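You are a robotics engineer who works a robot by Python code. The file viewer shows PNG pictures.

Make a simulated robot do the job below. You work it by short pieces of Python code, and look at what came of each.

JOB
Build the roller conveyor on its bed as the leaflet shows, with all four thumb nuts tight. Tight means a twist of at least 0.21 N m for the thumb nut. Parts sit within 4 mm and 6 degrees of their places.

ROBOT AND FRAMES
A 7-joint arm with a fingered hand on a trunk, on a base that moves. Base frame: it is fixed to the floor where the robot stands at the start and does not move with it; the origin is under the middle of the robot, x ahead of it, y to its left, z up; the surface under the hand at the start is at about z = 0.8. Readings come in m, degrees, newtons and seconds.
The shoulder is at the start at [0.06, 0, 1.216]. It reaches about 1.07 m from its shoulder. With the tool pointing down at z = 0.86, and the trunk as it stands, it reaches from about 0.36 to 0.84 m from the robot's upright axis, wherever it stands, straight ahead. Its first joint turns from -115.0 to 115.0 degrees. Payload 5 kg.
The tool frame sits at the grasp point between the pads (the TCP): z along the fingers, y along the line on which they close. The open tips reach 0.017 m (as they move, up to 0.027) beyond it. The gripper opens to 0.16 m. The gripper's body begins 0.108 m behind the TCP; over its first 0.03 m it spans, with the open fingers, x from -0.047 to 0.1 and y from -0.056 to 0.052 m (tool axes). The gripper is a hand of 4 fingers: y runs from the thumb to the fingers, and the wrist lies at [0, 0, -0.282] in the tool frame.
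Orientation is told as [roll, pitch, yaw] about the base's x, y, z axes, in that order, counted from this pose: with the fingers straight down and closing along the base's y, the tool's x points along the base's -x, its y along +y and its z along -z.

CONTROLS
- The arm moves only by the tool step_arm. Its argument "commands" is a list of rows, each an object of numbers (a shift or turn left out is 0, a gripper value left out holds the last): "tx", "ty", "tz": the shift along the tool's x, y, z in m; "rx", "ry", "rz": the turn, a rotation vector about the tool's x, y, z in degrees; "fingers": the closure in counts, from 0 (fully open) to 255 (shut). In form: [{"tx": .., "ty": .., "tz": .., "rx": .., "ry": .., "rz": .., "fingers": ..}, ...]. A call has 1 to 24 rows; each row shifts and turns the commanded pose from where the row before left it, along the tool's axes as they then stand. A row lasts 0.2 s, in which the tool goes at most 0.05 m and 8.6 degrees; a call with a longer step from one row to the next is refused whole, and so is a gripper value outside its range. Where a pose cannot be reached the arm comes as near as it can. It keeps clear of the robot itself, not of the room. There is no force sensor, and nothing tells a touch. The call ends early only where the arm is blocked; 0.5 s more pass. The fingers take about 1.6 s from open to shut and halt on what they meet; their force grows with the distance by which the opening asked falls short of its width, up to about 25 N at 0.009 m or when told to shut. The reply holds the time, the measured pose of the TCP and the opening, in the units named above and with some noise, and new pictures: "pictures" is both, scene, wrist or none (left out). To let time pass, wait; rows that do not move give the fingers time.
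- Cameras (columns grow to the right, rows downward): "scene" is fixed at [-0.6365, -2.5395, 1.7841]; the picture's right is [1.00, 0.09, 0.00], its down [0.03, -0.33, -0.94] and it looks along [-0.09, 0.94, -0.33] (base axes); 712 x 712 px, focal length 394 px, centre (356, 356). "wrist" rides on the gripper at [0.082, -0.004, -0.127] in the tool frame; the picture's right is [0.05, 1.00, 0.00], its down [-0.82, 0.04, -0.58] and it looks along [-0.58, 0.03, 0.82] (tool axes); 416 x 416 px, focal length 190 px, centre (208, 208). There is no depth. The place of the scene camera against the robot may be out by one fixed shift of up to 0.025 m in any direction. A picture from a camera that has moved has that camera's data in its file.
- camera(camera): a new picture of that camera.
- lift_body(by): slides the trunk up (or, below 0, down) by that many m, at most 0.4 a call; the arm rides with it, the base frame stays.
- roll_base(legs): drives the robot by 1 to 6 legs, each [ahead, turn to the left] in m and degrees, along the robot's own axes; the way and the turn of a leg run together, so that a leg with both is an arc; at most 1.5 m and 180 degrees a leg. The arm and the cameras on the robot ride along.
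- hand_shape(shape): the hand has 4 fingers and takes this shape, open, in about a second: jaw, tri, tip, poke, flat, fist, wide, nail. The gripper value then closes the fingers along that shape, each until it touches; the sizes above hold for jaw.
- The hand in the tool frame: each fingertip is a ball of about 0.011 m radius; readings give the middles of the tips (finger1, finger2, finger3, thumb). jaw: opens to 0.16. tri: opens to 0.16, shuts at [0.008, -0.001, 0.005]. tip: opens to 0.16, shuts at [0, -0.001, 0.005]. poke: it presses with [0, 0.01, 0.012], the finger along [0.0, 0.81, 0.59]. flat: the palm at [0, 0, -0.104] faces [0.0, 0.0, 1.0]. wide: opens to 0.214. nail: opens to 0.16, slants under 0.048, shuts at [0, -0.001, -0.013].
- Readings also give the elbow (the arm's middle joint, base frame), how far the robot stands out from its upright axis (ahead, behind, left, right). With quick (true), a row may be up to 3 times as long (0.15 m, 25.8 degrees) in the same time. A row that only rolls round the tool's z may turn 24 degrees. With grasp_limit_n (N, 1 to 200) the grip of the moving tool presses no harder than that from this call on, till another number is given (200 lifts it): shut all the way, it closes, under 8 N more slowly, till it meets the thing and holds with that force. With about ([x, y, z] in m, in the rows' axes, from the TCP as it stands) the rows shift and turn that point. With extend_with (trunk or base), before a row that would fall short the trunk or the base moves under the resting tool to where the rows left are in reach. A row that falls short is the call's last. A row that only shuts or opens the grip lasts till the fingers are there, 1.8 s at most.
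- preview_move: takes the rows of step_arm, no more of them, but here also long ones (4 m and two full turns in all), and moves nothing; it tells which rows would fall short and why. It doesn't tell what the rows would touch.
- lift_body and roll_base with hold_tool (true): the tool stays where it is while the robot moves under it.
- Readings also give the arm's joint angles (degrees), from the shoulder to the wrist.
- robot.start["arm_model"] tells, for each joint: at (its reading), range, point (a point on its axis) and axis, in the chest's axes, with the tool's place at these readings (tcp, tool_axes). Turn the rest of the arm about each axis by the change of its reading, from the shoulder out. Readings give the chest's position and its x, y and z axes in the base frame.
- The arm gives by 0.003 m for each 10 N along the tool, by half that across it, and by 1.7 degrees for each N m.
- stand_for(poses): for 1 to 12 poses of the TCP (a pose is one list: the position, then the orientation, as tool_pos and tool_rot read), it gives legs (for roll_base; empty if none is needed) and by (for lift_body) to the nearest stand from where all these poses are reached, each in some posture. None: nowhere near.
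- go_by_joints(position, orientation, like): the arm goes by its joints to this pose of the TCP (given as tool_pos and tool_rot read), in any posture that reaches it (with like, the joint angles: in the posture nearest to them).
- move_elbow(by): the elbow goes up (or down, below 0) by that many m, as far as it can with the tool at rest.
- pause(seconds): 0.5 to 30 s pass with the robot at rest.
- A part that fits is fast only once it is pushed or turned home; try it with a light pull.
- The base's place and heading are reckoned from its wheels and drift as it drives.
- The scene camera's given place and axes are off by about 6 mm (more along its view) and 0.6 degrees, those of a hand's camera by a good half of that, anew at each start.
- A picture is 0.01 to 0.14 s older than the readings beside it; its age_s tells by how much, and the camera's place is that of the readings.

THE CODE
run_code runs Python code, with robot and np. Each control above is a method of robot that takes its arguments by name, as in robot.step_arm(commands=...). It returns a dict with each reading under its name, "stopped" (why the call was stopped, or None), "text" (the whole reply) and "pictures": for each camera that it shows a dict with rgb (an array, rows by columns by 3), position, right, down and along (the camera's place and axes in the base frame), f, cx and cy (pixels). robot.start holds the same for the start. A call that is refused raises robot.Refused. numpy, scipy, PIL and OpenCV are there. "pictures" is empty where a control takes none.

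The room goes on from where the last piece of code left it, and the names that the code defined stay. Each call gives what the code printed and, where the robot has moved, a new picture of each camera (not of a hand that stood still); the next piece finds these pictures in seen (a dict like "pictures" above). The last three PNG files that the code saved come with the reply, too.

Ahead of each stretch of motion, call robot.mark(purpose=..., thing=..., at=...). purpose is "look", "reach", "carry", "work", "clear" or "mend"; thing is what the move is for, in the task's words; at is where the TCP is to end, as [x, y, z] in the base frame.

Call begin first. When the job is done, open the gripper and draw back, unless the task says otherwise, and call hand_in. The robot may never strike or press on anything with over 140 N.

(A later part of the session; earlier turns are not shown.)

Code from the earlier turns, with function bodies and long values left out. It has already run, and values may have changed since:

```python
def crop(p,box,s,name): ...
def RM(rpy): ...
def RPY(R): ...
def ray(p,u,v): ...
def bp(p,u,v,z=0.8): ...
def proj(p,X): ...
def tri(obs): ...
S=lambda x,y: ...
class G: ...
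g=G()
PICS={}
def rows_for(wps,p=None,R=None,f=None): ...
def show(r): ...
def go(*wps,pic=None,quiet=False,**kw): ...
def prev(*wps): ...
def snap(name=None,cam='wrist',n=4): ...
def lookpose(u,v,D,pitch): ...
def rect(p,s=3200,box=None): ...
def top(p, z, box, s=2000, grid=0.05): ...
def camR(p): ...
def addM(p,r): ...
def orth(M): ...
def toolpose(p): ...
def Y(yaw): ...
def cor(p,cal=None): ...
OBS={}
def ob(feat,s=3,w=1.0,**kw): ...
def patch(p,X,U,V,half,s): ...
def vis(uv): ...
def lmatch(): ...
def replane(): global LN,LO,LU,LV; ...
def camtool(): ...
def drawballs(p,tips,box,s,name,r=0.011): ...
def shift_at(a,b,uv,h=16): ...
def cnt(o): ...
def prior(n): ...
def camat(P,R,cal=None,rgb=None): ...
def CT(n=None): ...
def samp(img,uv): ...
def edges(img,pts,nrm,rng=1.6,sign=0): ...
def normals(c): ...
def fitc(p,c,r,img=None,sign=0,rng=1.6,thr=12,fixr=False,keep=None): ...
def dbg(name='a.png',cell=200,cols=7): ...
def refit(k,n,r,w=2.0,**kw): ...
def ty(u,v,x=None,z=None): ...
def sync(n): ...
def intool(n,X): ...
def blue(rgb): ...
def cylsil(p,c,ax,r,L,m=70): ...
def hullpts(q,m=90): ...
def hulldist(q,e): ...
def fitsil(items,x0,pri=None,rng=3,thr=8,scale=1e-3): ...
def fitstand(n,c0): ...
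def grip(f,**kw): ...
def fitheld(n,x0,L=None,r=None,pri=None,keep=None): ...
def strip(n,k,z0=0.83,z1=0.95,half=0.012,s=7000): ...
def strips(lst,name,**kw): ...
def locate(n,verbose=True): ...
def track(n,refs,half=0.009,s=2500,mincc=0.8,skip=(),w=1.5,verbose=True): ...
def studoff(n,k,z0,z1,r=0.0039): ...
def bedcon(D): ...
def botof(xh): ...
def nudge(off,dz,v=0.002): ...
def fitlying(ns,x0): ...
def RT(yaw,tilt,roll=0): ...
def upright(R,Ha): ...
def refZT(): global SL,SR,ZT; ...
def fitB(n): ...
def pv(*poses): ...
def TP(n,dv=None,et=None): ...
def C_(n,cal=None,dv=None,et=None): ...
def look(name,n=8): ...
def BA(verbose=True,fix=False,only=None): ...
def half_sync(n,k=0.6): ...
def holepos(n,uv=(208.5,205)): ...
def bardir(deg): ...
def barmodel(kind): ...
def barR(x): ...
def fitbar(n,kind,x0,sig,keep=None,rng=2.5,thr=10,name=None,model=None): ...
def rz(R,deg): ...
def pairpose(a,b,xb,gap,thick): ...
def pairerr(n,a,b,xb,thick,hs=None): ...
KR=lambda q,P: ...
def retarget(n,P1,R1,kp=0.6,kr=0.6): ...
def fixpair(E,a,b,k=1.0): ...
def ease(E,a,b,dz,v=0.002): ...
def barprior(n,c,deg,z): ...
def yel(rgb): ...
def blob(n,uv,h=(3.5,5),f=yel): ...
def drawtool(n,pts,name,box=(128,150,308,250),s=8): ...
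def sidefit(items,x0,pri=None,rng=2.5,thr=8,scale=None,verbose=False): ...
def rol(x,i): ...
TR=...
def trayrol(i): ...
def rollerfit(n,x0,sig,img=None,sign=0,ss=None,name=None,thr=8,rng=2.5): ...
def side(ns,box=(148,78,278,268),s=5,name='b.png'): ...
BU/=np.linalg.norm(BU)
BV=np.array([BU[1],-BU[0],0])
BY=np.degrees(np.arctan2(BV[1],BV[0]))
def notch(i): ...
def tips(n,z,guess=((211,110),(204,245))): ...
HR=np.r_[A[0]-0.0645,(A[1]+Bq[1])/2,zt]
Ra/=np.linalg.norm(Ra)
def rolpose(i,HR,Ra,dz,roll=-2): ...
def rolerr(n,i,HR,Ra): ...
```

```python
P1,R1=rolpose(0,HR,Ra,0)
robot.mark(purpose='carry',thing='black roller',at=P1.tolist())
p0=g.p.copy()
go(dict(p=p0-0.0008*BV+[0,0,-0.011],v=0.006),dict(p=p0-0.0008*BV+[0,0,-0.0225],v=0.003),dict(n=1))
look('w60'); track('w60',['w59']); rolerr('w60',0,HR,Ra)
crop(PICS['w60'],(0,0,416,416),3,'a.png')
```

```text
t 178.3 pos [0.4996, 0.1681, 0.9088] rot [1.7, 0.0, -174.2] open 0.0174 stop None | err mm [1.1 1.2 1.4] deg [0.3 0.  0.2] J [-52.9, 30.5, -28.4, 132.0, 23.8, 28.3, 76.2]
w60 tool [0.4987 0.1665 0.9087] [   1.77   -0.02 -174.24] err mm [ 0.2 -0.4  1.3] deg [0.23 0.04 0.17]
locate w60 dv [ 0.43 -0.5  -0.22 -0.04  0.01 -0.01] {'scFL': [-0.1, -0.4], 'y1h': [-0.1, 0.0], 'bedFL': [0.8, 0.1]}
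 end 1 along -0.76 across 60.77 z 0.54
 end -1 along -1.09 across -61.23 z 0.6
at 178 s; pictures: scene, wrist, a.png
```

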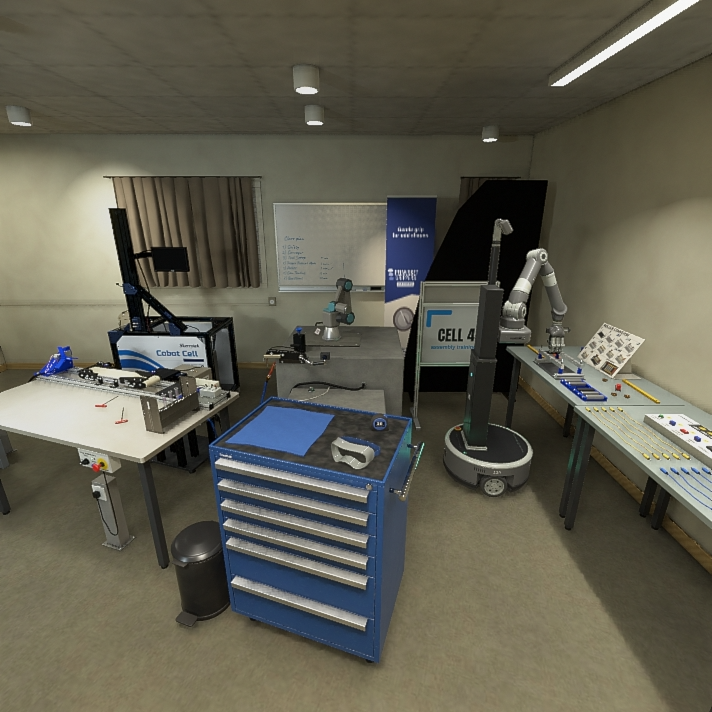

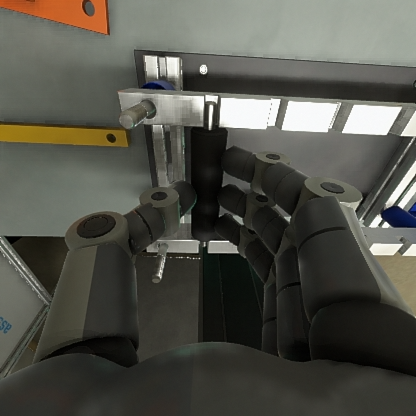

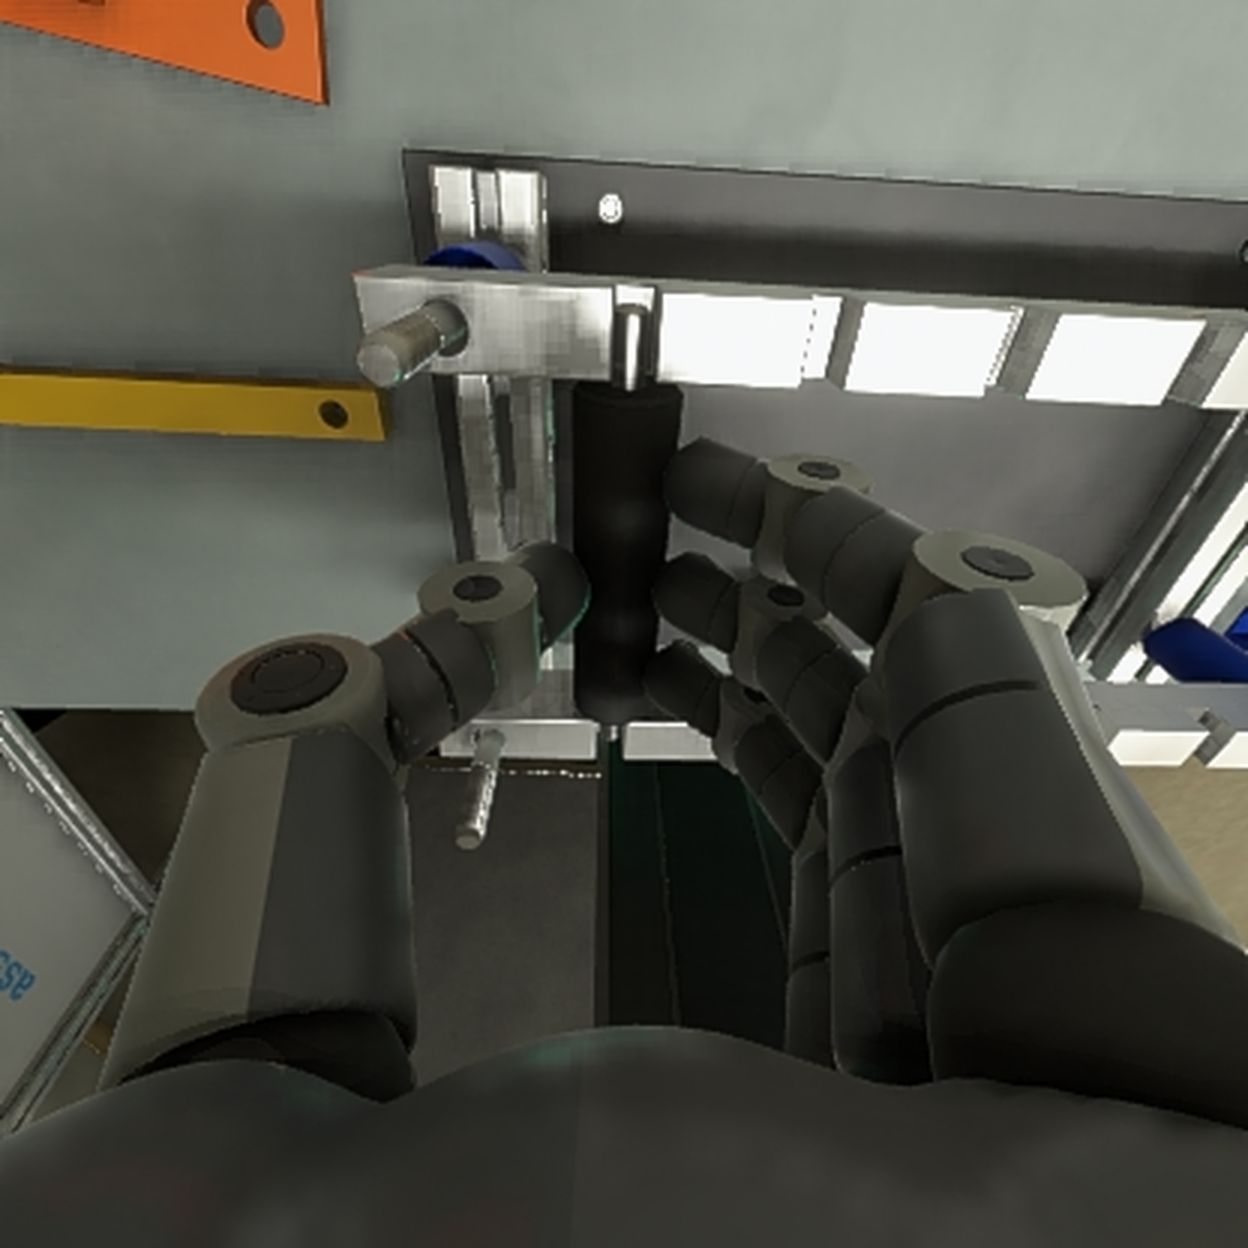

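```python
print([rol(TR,i) for i in (2,3)])
for n in ('w55','w56','w57'): 
    if n in PICS: print(n,TP(n)[0],RPY(TP(n)[1]))
Rp=RT(-180+BY,0,-2)
c3=trayrol(3); Pp=np.r_[c3[:2],0.832]+Rp[:,1]*0.0004
print(Pp)
robot.mark(purpose='clear',thing='black roller',at=[g.p[0],g.p[1],0.98])
grip(cnt(0.026))
up=np.r_[g.p[:2],0.965]
go(dict(p=g.p+[0,0,0.012],v=0.012),quiet=True) if False else None
robot.mark(purpose='reach',thing='black roller',at=Pp.tolist())
go(dict(p=g.p+[0,0,0.014],v=0.014),dict(p=np.r_[g.p[:2]+[0,-0.01],0.965],v=0.045),dict(p=[g.p[0]+0.005,g.p[1]-0.055,0.985],R=Rp),dict(p=[Pp[0],-0.17,0.985],f=cnt(0.024)),dict(p=[Pp[0],Pp[1]+0.02,0.93]),dict(p=[Pp[0],Pp[1],0.885],v=0.025),dict(p=[Pp[0],Pp[1],0.875],v=0.01),dict(n=1))
look('w61'); crop(PICS['w61'],(0,0,416,416),3,'a.png')
```

```text
[(array([ 0.517 , -0.2646,  0.8202]), array([0.9951, 0.0989, 0.    ]), np.float64(0.013129089991556257)), (array([ 0.5216, -0.3106,  0.8202]), array([0.9951, 0.0989, 0.    ]), np.float64(0.013129089991556257))]
w55 [ 0.5188 -0.2655  0.8345] [   1.751     0.0399 -174.1925]
w56 [ 0.5187 -0.2647  0.8343] [   1.7418    0.081  -174.173 ]
w57 [ 0.5189 -0.2652  0.8509] [   1.6776    0.098  -174.2544]
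[ 0.5216 -0.311   0.832 ]
t 179.5 pos [0.5, 0.1673, 0.9093] rot [1.7, 0.1, -174.2] open 0.0263 stop None | err mm [1.5 0.4 1.9] deg [ 0.3 -0.1  0.2] J [-52.9, 30.4, -28.4, 132.0, 23.8, 28.3, 76.2]
[[0.03, 0.0233, 0.0058], [-0.0006, 0.0231, 0.0071], [-0.0296, 0.0235, 0.006], [-0.0001, -0.0255, 0.0038]]
t 183.2 pos [0.5226, -0.3127, 0.8752] rot [1.7, 0.0, -174.2] open 0.0261 stop None | err mm [ 1.  -1.7  0.2] deg [0.3 0.  0.1] J [16.7, 42.5, -26.8, 115.5, 27.5, 33.4, 6.5]
w61 tool [ 0.5218 -0.3141  0.8756] [   1.73   -0.05 -174.22] err mm [ 0.2 -3.1  0.6] deg [0.27 0.08 0.04]
at 183 s; pictures: scene, wrist, a.png
```

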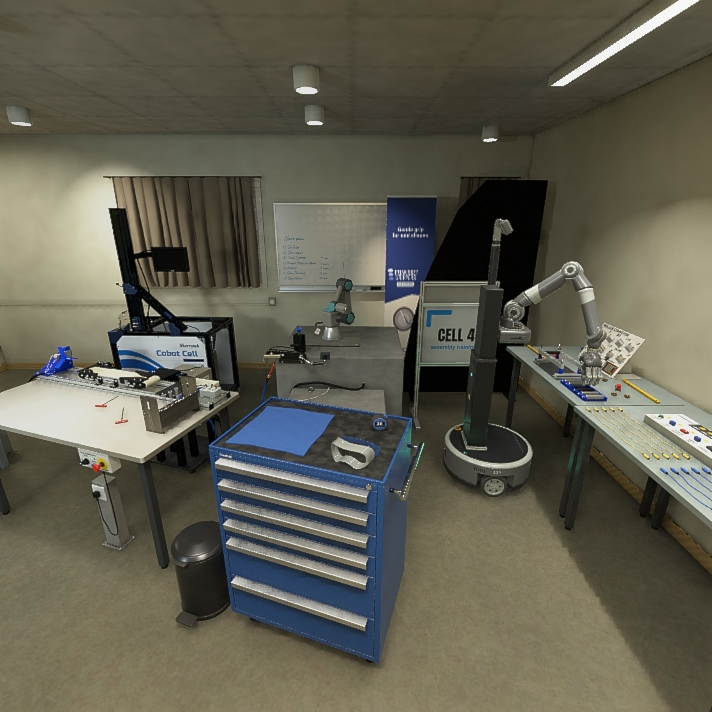

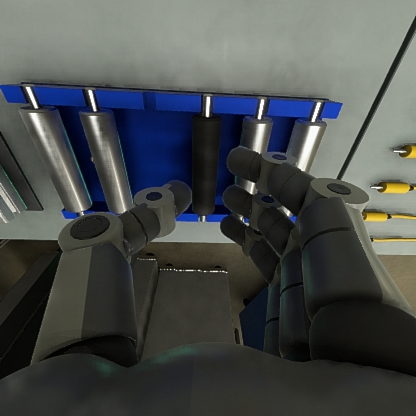

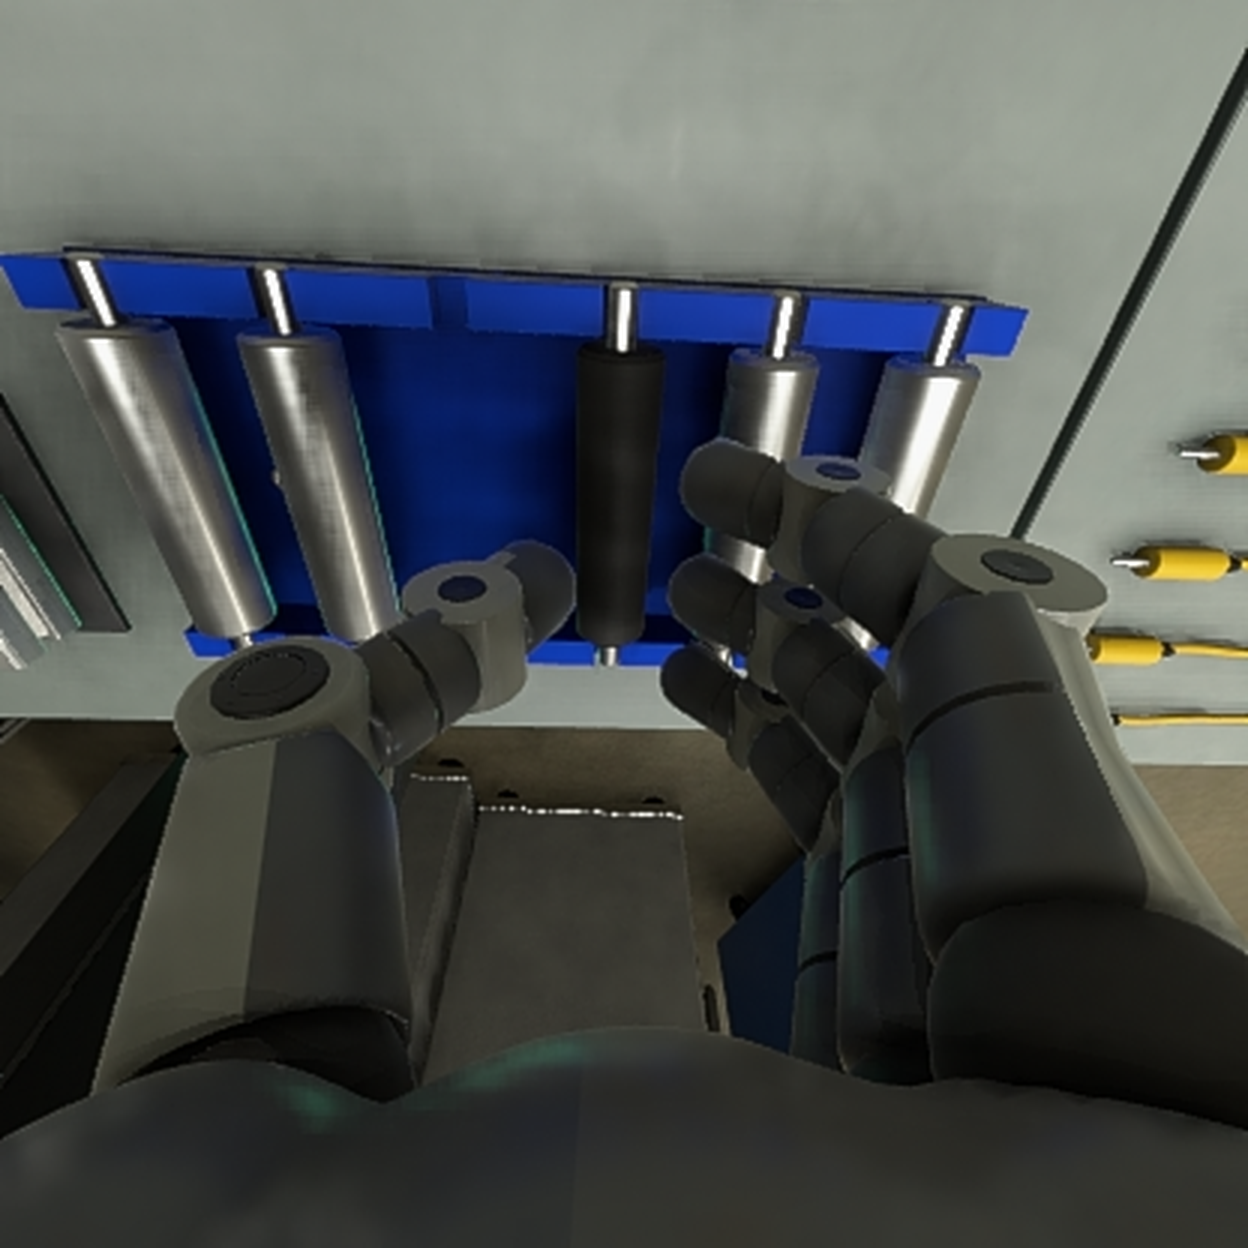

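```python
print([k for k in OBS if any(n in OBS[k] for n in ('w53','w54','w55','w56','w57'))])
track('w61',['w54','w57','w53','w55'])
def rolview(n,i,name=None):
    P,R=TP(n); c,a,r=rol(TR,i); ct=R.T@(c-P); at=R.T@a
    x0=np.array([ct[0],ct[1],ct[2],at[1]/at[0],at[2]/at[0]]); return x0
x0=rolview('w61',3); print(x0)
x,e=rollerfit('w61',x0,np.array([0.003,0.0003,0.02,0.003]),name='b.png',rng=3.5); print(x,e)
P,R=TP('w61'); print(P+R@x[:3], trayrol(3))
```

```text
['trs', 'trayFLo']
no features
[ 0.0002 -0.0052  0.0552  0.0019 -0.0009]
[ 0.0002 -0.0035  0.0556 -0.0012 -0.0003] 0.13459683892818122
[ 0.5217 -0.3122  0.8199] [ 0.5216 -0.3106  0.8202]
at 183 s; pictures: b.png
```

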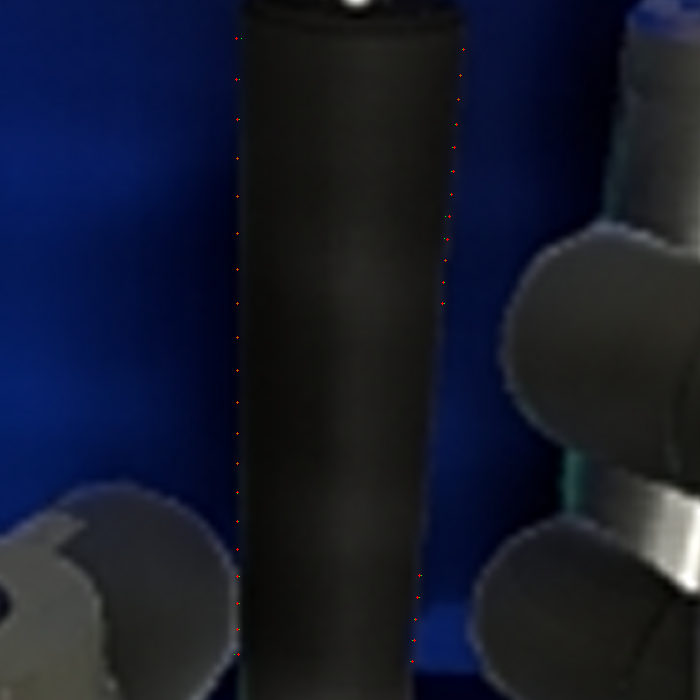

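```python
go(dict(p=[Pp[0],Pp[1]+0.0003,0.848],v=0.009),dict(p=[Pp[0],Pp[1]+0.0003,0.833],v=0.005),dict(n=1))
look('w62')
grip(255,grasp_limit_n=7)
look('w63')
P5,R5=rolpose(5,HR,Ra,0)
robot.mark(purpose='carry',thing='black roller',at=P5.tolist())
go(dict(p=g.p+[0,0,0.006],v=0.003),dict(p=g.p+[0,0,0.02],v=0.007),grasp_limit_n=12)
look('w64'); side(['w62','w63','w64'])
for n in ('w62','w63','w64'):
    x,e=rollerfit(n,np.array([0,-0.001,0.0141,0,0]),np.array([0.003,0.002,0.02,0.003]),rng=3); print(n,x,e)
```

```text
t 185.2 pos [0.5235, -0.3113, 0.8353] rot [1.9, 0.0, -174.2] open 0.0257 stop None | err mm [ 1.9 -0.6  2.3] deg [0.1 0.  0.1] J [19.5, 47.0, -22.9, 114.5, 31.8, 28.5, 5.4]
w62 tool [ 0.5231 -0.3127  0.835 ] [   1.91   -0.   -174.24] err mm [ 1.5 -2.   2. ] deg [0.09 0.01 0.02]
t 186.3 pos [0.5234, -0.3116, 0.8349] rot [1.7, 0.0, -174.3] open 0.018 stop None | err mm [ 1.8 -0.9  1.9] deg [ 0.3  0.  -0. ] J [19.6, 47.0, -22.9, 114.4, 31.7, 28.6, 5.3]
[[0.0297, 0.0183, 0.0062], [-0.0003, 0.0178, 0.0059], [-0.0302, 0.0172, 0.0069], [-0.0001, -0.022, 0.0035]]
w63 tool [ 0.5225 -0.3128  0.8348] [   1.7     0.01 -174.28] err mm [ 0.9 -2.1  1.8] deg [ 0.3   0.02 -0.02]
t 187.5 pos [0.5241, -0.3105, 0.8547] rot [1.7, 0.1, -174.3] open 0.0171 stop None | err mm [2.5 0.2 1.7] deg [ 0.3 -0.1 -0. ] J [18.2, 44.8, -24.7, 115.1, 29.8, 30.8, 6.0]
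w64 tool [ 0.523  -0.3124  0.8545] [   1.76    0.02 -174.34] err mm [ 1.4 -1.7  1.5] deg [ 0.24  0.   -0.08]
w62 [ 0.     -0.0011  0.0163  0.0011 -0.0011] 0.18885623648395522
w63 [ 0.     -0.0015  0.0157 -0.0037 -0.0001] 0.20748708067976934
w64 [ 0.     -0.0018  0.0195 -0.0063 -0.0002] 0.09467172122303563
at 188 s; pictures: scene, wrist, b.png
```

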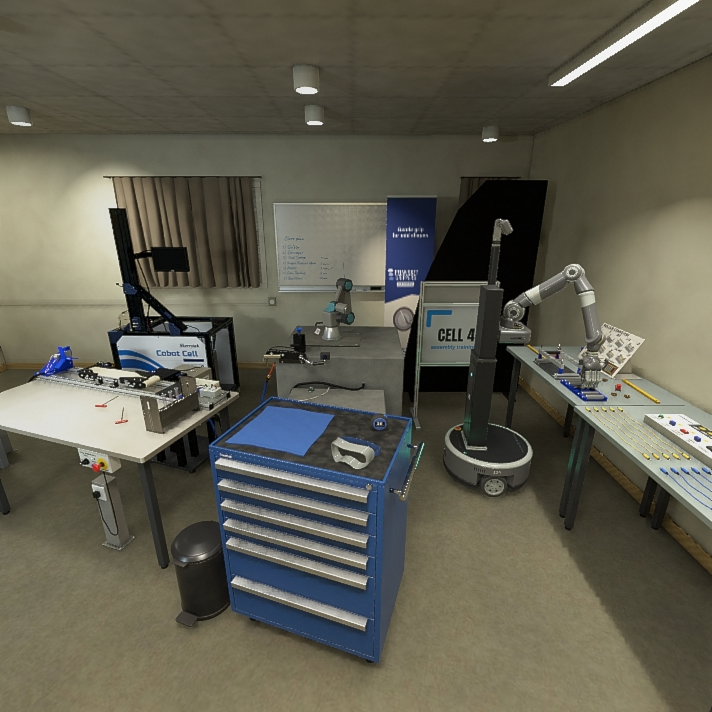

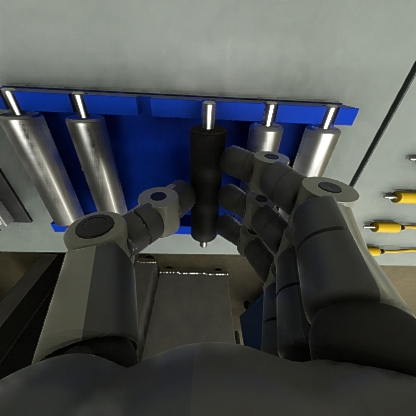

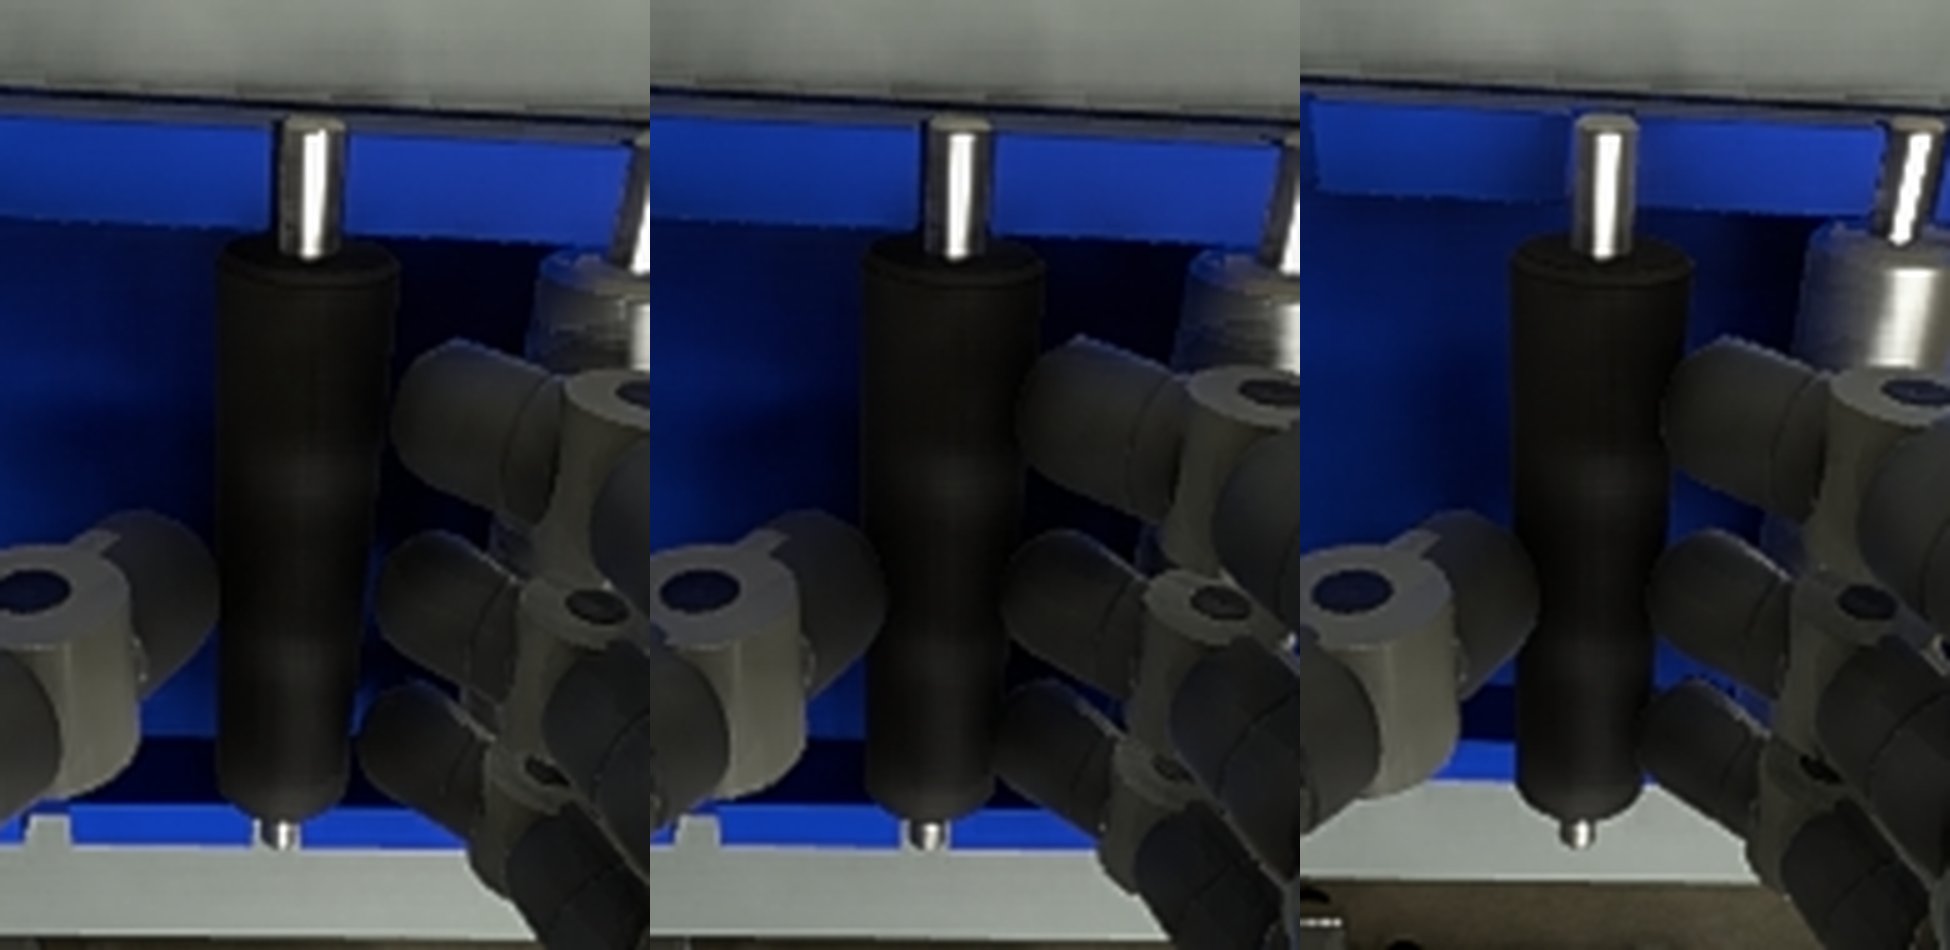

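```python
HR=np.array([0.0001,-0.0016,0.0146]); Ra=np.array([1,-0.004,0])
P5,R5=rolpose(5,HR,Ra,0); P5=P5-0.0008*BV
go(dict(p=[g.p[0],g.p[1]+0.01,0.885],v=0.03),dict(p=[g.p[0],-0.24,0.95],v=0.04,R=R5),dict(p=[P5[0]+0.005,-0.15,0.982],v=0.04),dict(p=[P5[0]+0.001,P5[1]-0.012,0.982],v=0.035),dict(p=P5+[0,0,0.05],v=0.02),dict(p=P5+[0,0,0.02],v=0.012),dict(n=1))
look('w65'); track('w65',[n for n in PICS if n[0]=='w' and n!='w65'][::-1]); rolerr('w65',5,HR,Ra)
crop(PICS['w65'],(0,0,416,416),3,'a.png')
```

```text
t 191.2 pos [0.5211, -0.0413, 0.9284] rot [1.9, 0.0, -174.4] open 0.0171 stop None | err mm [ 1.5  1.3 -0. ] deg [0.1 0.  0.1] J [-25.9, 26.6, -33.6, 135.4, 24.0, 28.8, 43.3]
w65 tool [ 0.5202 -0.0424  0.9278] [   1.86    0.   -174.33] err mm [ 0.6  0.2 -0.6] deg [0.14 0.01 0.16]
locate w65 dv [-0.24 -0.68  0.48  0.01  0.03 -0.13] {'scFR': [0.2, 0.1], 'scNL': [-0.1, 0.0]}
 end 1 along -0.46 across 60.5 z 19.85
 end -1 along -0.51 across -61.5 z 19.92
at 191 s; pictures: scene, wrist, a.png
```

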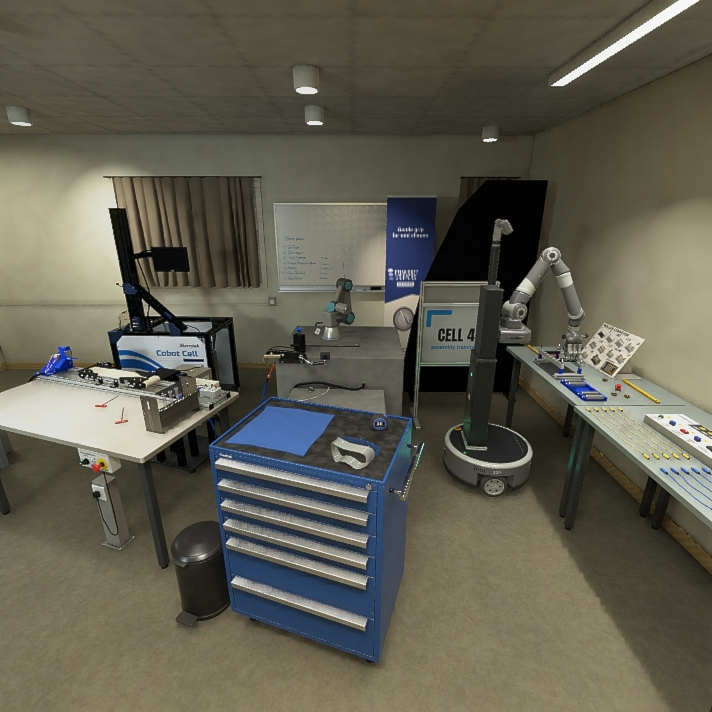

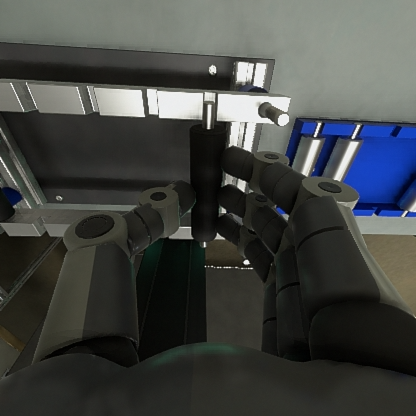

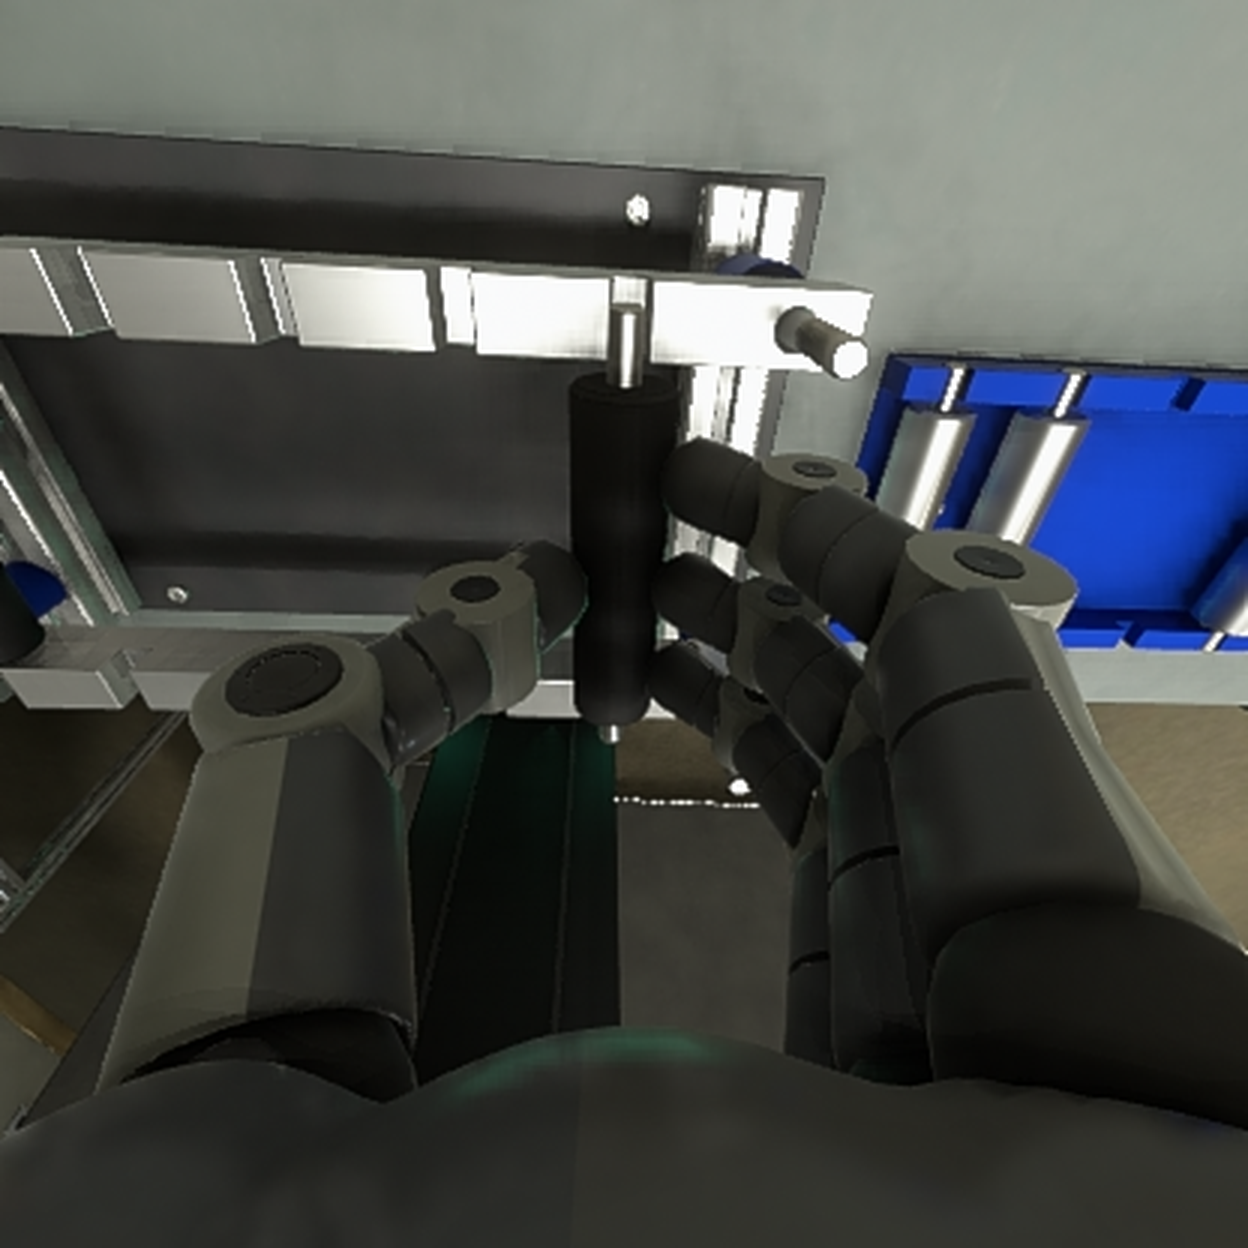

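```python
go(dict(p=P5+[0,0.0002,0.010],v=0.005),dict(p=P5+[0,0.0002,-0.0005],v=0.003),dict(n=1))
look('w66'); track('w66',['w65']); rolerr('w66',5,HR,Ra)
crop(PICS['w66'],(100,60,320,280),5,'a.png')
```

```text
t 193.1 pos [0.5224, -0.0415, 0.9115] rot [1.7, 0.0, -174.2] open 0.015 stop None | err mm [2.8 0.9 3.6] deg [0.3 0.  0.3] J [-22.9, 29.0, -30.3, 135.2, 27.7, 26.1, 41.4]
w66 tool [ 0.521  -0.0429  0.911 ] [   1.72    0.05 -174.3 ] err mm [ 1.4 -0.5  3.1] deg [ 0.29 -0.02  0.18]
locate w66 dv [-0.52 -0.58 -0.18 -0.05  0.01 -0.22] {'scFR': [0.1, 0.1], 'scNL': [-0.0, -0.1]}
 end 1 along -0.9 across 60.96 z 2.44
 end -1 along -0.83 across -61.05 z 2.38
at 193 s; pictures: scene, wrist, a.png
```

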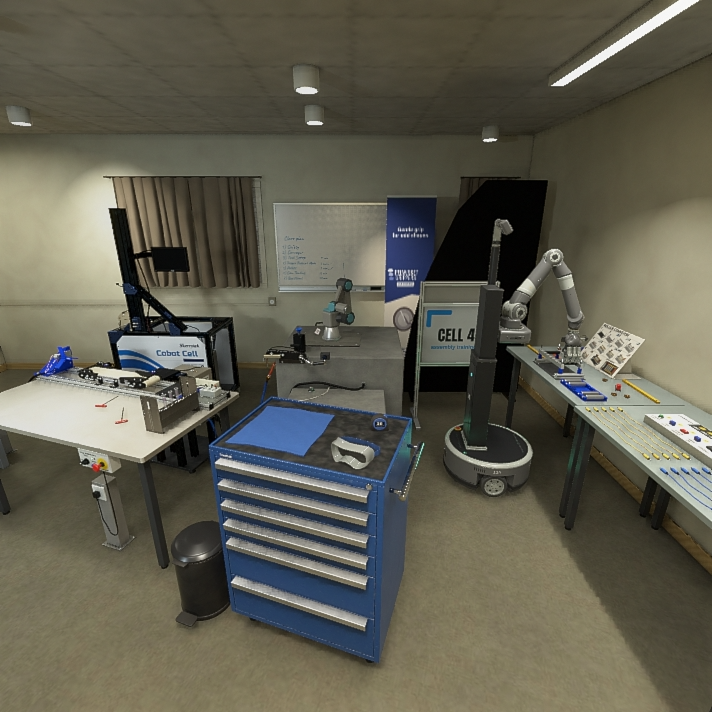

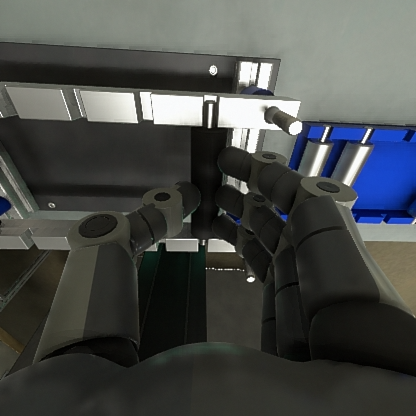

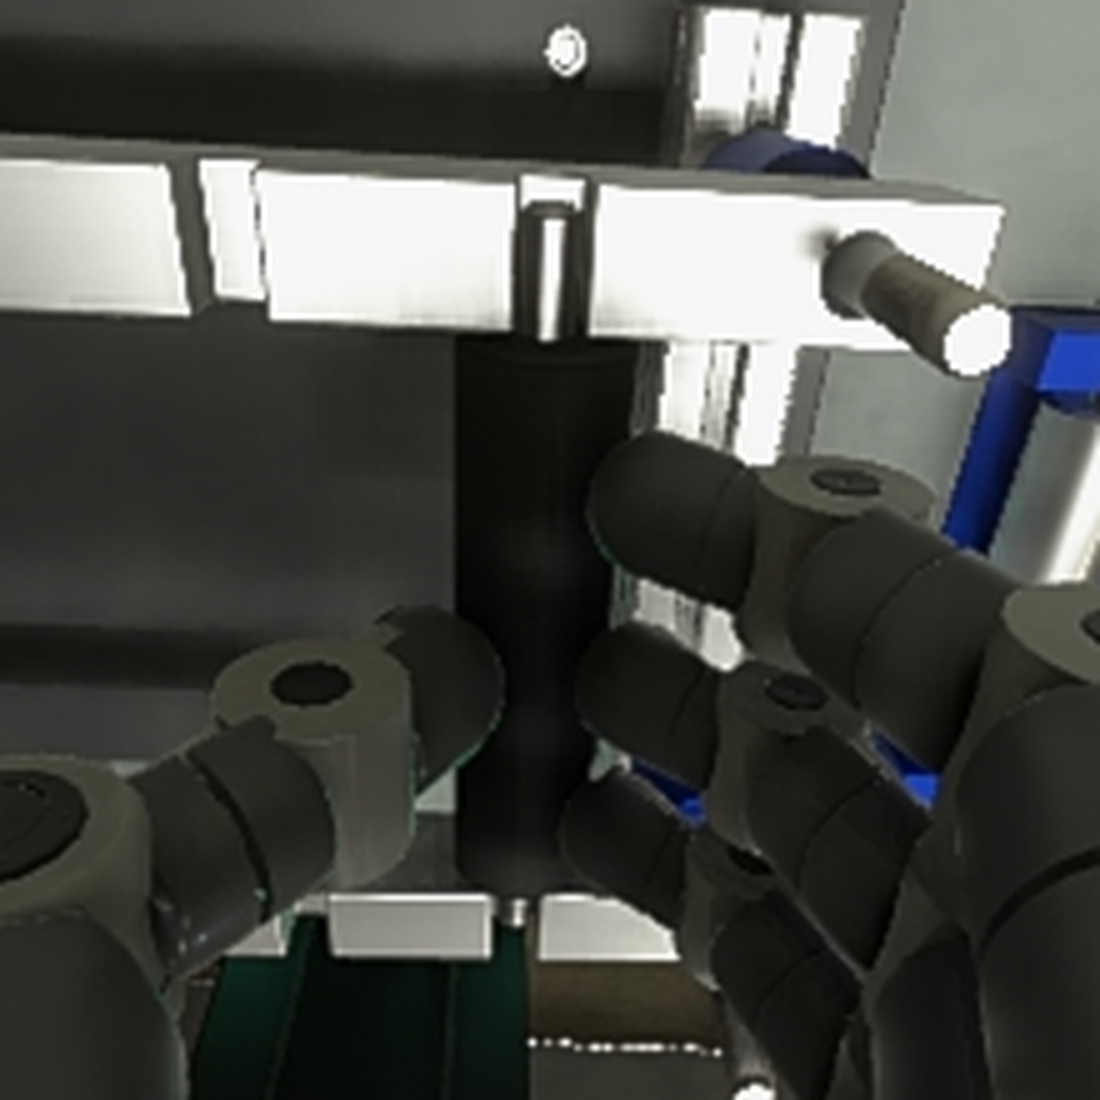

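```python
robot.mark(purpose='clear',thing='black roller',at=[g.p[0],g.p[1],0.965])
grip(cnt(0.028))
look('w67')
Rs=RT(-180+BY,0,6)
def pickpose(i,R,d=0.0112): return trayrol(i)-R@np.array([0.0008,-0.0012,d])
Pp=pickpose(1,Rs); print(Pp)
robot.mark(purpose='reach',thing='steel roller',at=Pp.tolist())
go(dict(p=g.p+[0,0,0.016],v=0.016),dict(p=np.r_[g.p[:2]+[0,-0.008],0.96],v=0.04),dict(p=[Pp[0]+0.008,-0.10,0.968],v=0.045),dict(p=[Pp[0]+0.002,-0.185,0.935],R=Rs),dict(p=[Pp[0],Pp[1],0.885],v=0.03),dict(p=[Pp[0],Pp[1],0.865],v=0.01),dict(n=1))
look('w68'); crop(PICS['w68'],(0,0,416,416),3,'a.png'); crop(PICS['w67'],(100,60,320,280),4,'c.png')
x0=rolview('w68',1); print(x0)
x,e=rollerfit('w68',x0,np.array([0.003,0.0003,0.02,0.003]),name='b.png',rng=3.5); print(x,e)
P,R=TP('w68'); print(P+R@x[:3], trayrol(1))
```

```text
t 194.3 pos [0.5222, -0.0428, 0.9097] rot [1.7, 0.0, -174.2] open 0.0292 stop None | err mm [ 2.6 -0.4  1.8] deg [0.3 0.  0.3] J [-22.7, 29.1, -30.1, 135.2, 27.9, 25.9, 41.3]
[[0.03, 0.0241, 0.006], [-0.0001, 0.0238, 0.0053], [-0.0301, 0.0242, 0.0062], [-0.0001, -0.027, 0.0038]]
w67 tool [ 0.5213 -0.0437  0.9093] [   1.74    0.03 -174.23] err mm [ 1.7 -1.3  1.4] deg [ 0.26 -0.    0.26]
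[ 0.5119 -0.2211  0.8312]
t 197.2 pos [0.5135, -0.219, 0.867] rot [-6.2, -0.1, -174.1] open 0.0288 stop None | err mm [1.6 2.1 2. ] deg [0.2 0.1 0.2] J [12.7, 40.4, -24.4, 121.7, 32.2, 36.6, 4.5]
w68 tool [ 0.5134 -0.221   0.8671] [  -6.18   -0.16 -174.07] err mm [1.6 0.2 2.1] deg [0.16 0.17 0.19]
[-0.0006  0.0027  0.0469  0.0042 -0.0032]
[-0.0006  0.0029  0.0463  0.0043 -0.003 ] 0.1230101054273014
[ 0.5125 -0.2189  0.8207] [ 0.5124 -0.2187  0.8202]
at 197 s; pictures: scene, wrist, a.png, c.png, b.png
```

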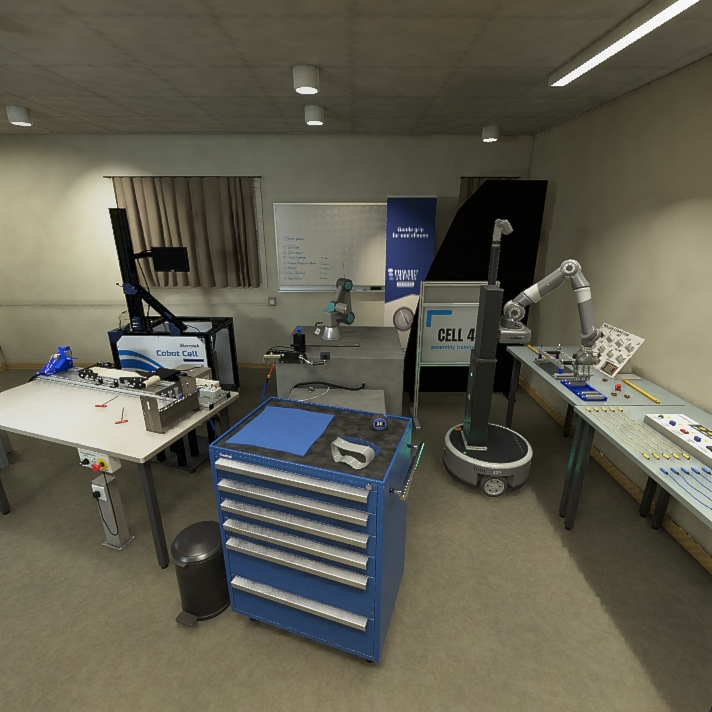

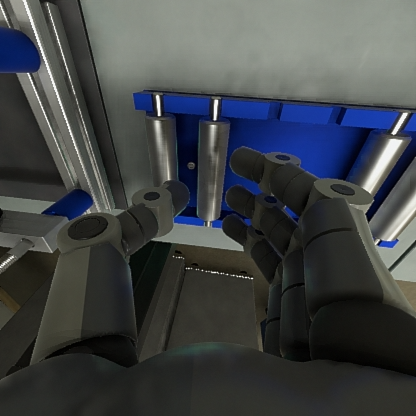

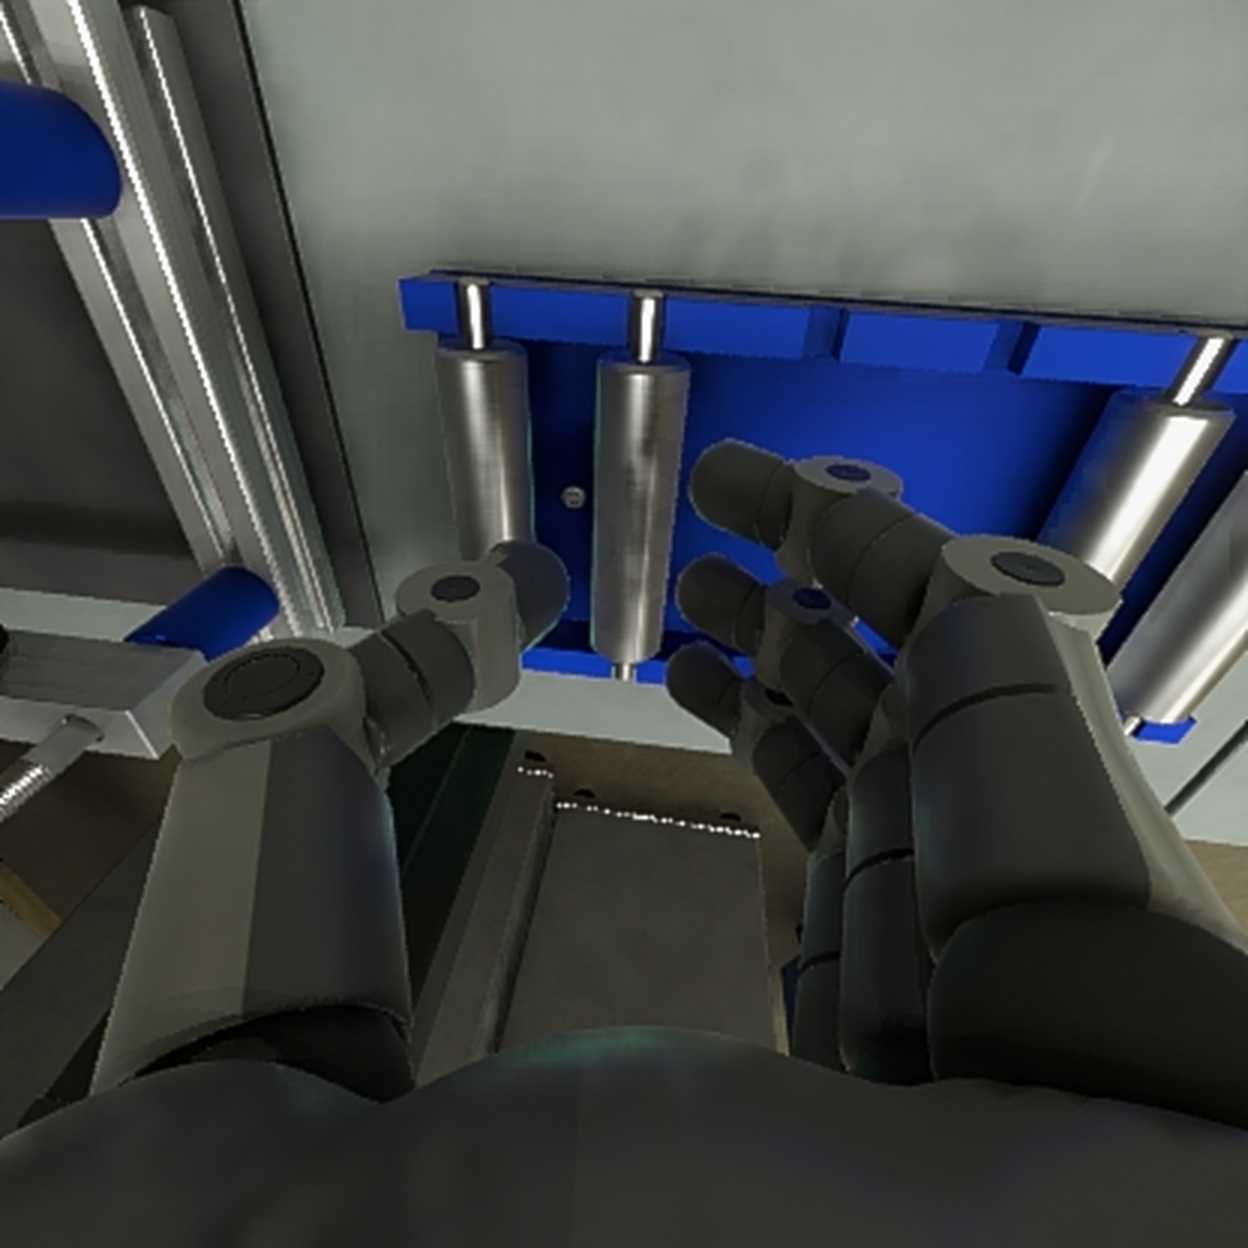

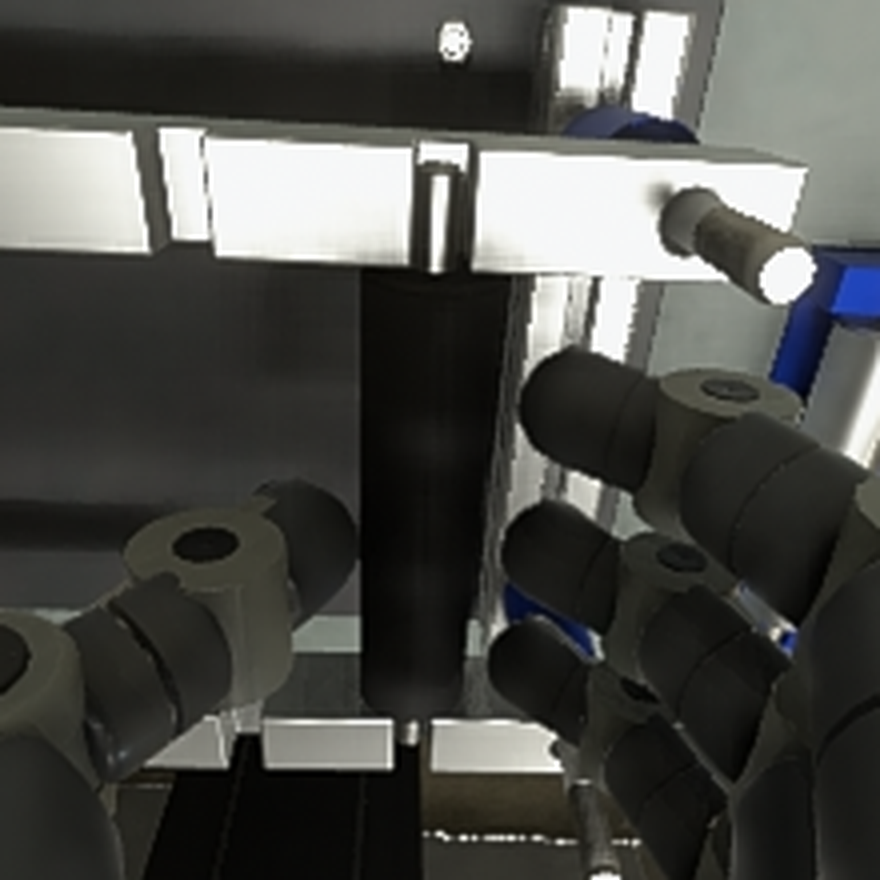

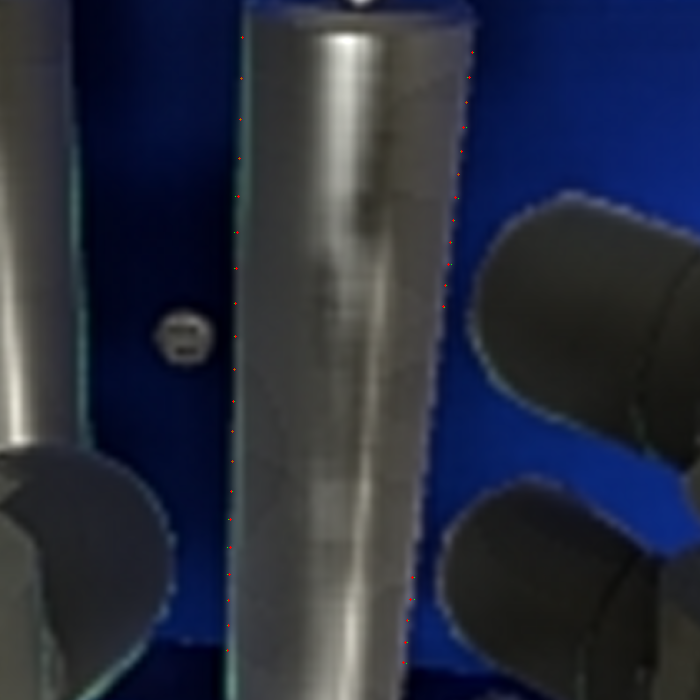

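```python
def rolpick(Pp,names,f=0.0245,lim=9):
    go(dict(p=Pp+[0,0,0.016],v=0.009,f=cnt(f)),dict(p=Pp+[0,0,-0.0015],v=0.006),dict(n=1))
    look(names[0])
    grip(255,grasp_limit_n=7)
    look(names[1])
Pp=pickpose(1,Rs)+[0,-0.0003,0]
rolpick(Pp,['w69','w70'])
P1,R1=rolpose(1,HR,Ra,0,6)
robot.mark(purpose='carry',thing='steel roller',at=P1.tolist())
go(dict(p=g.p+[0,0,0.006],v=0.003),dict(p=g.p+[0,0,0.02],v=0.007),grasp_limit_n=12)
look('w71'); side(['w69','w70','w71'])
for n in ('w69','w70','w71'):
    x,e=rollerfit(n,np.array([0,-0.001,0.0112,0,0]),np.array([0.003,0.002,0.02,0.003]),rng=3); print(n,x,e,rolview(n,1))
```

```text
t 198.6 pos [0.5133, -0.2198, 0.8311] rot [-6.2, -0.2, -174.1] open 0.0232 stop None | err mm [1.4 1.6 1.4] deg [0.2 0.2 0.2] J [15.8, 44.9, -20.8, 120.6, 36.8, 32.3, 2.3]
w69 tool [ 0.5125 -0.2215  0.8312] [  -6.17   -0.18 -174.09] err mm [ 0.6 -0.1  1.5] deg [0.15 0.2  0.17]
t 199.6 pos [0.5132, -0.2197, 0.8309] rot [-6.2, -0.1, -174.1] open 0.0203 stop None | err mm [1.3 1.7 1.2] deg [0.2 0.1 0.2] J [15.8, 44.9, -20.8, 120.6, 36.8, 32.2, 2.3]
[[0.03, 0.0198, 0.0057], [0.0004, 0.0204, 0.0054], [-0.0305, 0.0202, 0.0063], [-0.0007, -0.0229, 0.0045]]
w70 tool [ 0.5124 -0.2214  0.831 ] [  -6.17   -0.13 -174.09] err mm [0.5 0.  1.3] deg [0.16 0.14 0.17]
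t 200.9 pos [0.5142, -0.2199, 0.8518] rot [-6.2, -0.1, -174.1] open 0.0203 stop None | err mm [2.3 1.5 2.1] deg [0.2 0.1 0.2] J [14.2, 42.1, -22.7, 121.6, 34.3, 34.5, 3.5]
w71 tool [ 0.5128 -0.2217  0.8518] [  -6.1    -0.16 -174.07] err mm [ 0.9 -0.3  2.1] deg [0.08 0.17 0.19]
w69 [ 0.     -0.001   0.0109  0.0041 -0.    ] 0.030963968999721043 [ 0.0002 -0.0016  0.0112  0.0038 -0.0036]
w70 [ 0.     -0.0012  0.0114 -0.0028 -0.0005] 0.14212361783285737 [ 0.0003 -0.0015  0.0111  0.0039 -0.0026]
w71 [ 0.     -0.0012  0.012  -0.0005 -0.0005] 0.13818745694600193 [ 0.      0.0003  0.0318  0.0042 -0.0033]
at 201 s; pictures: scene, wrist, b.png
```

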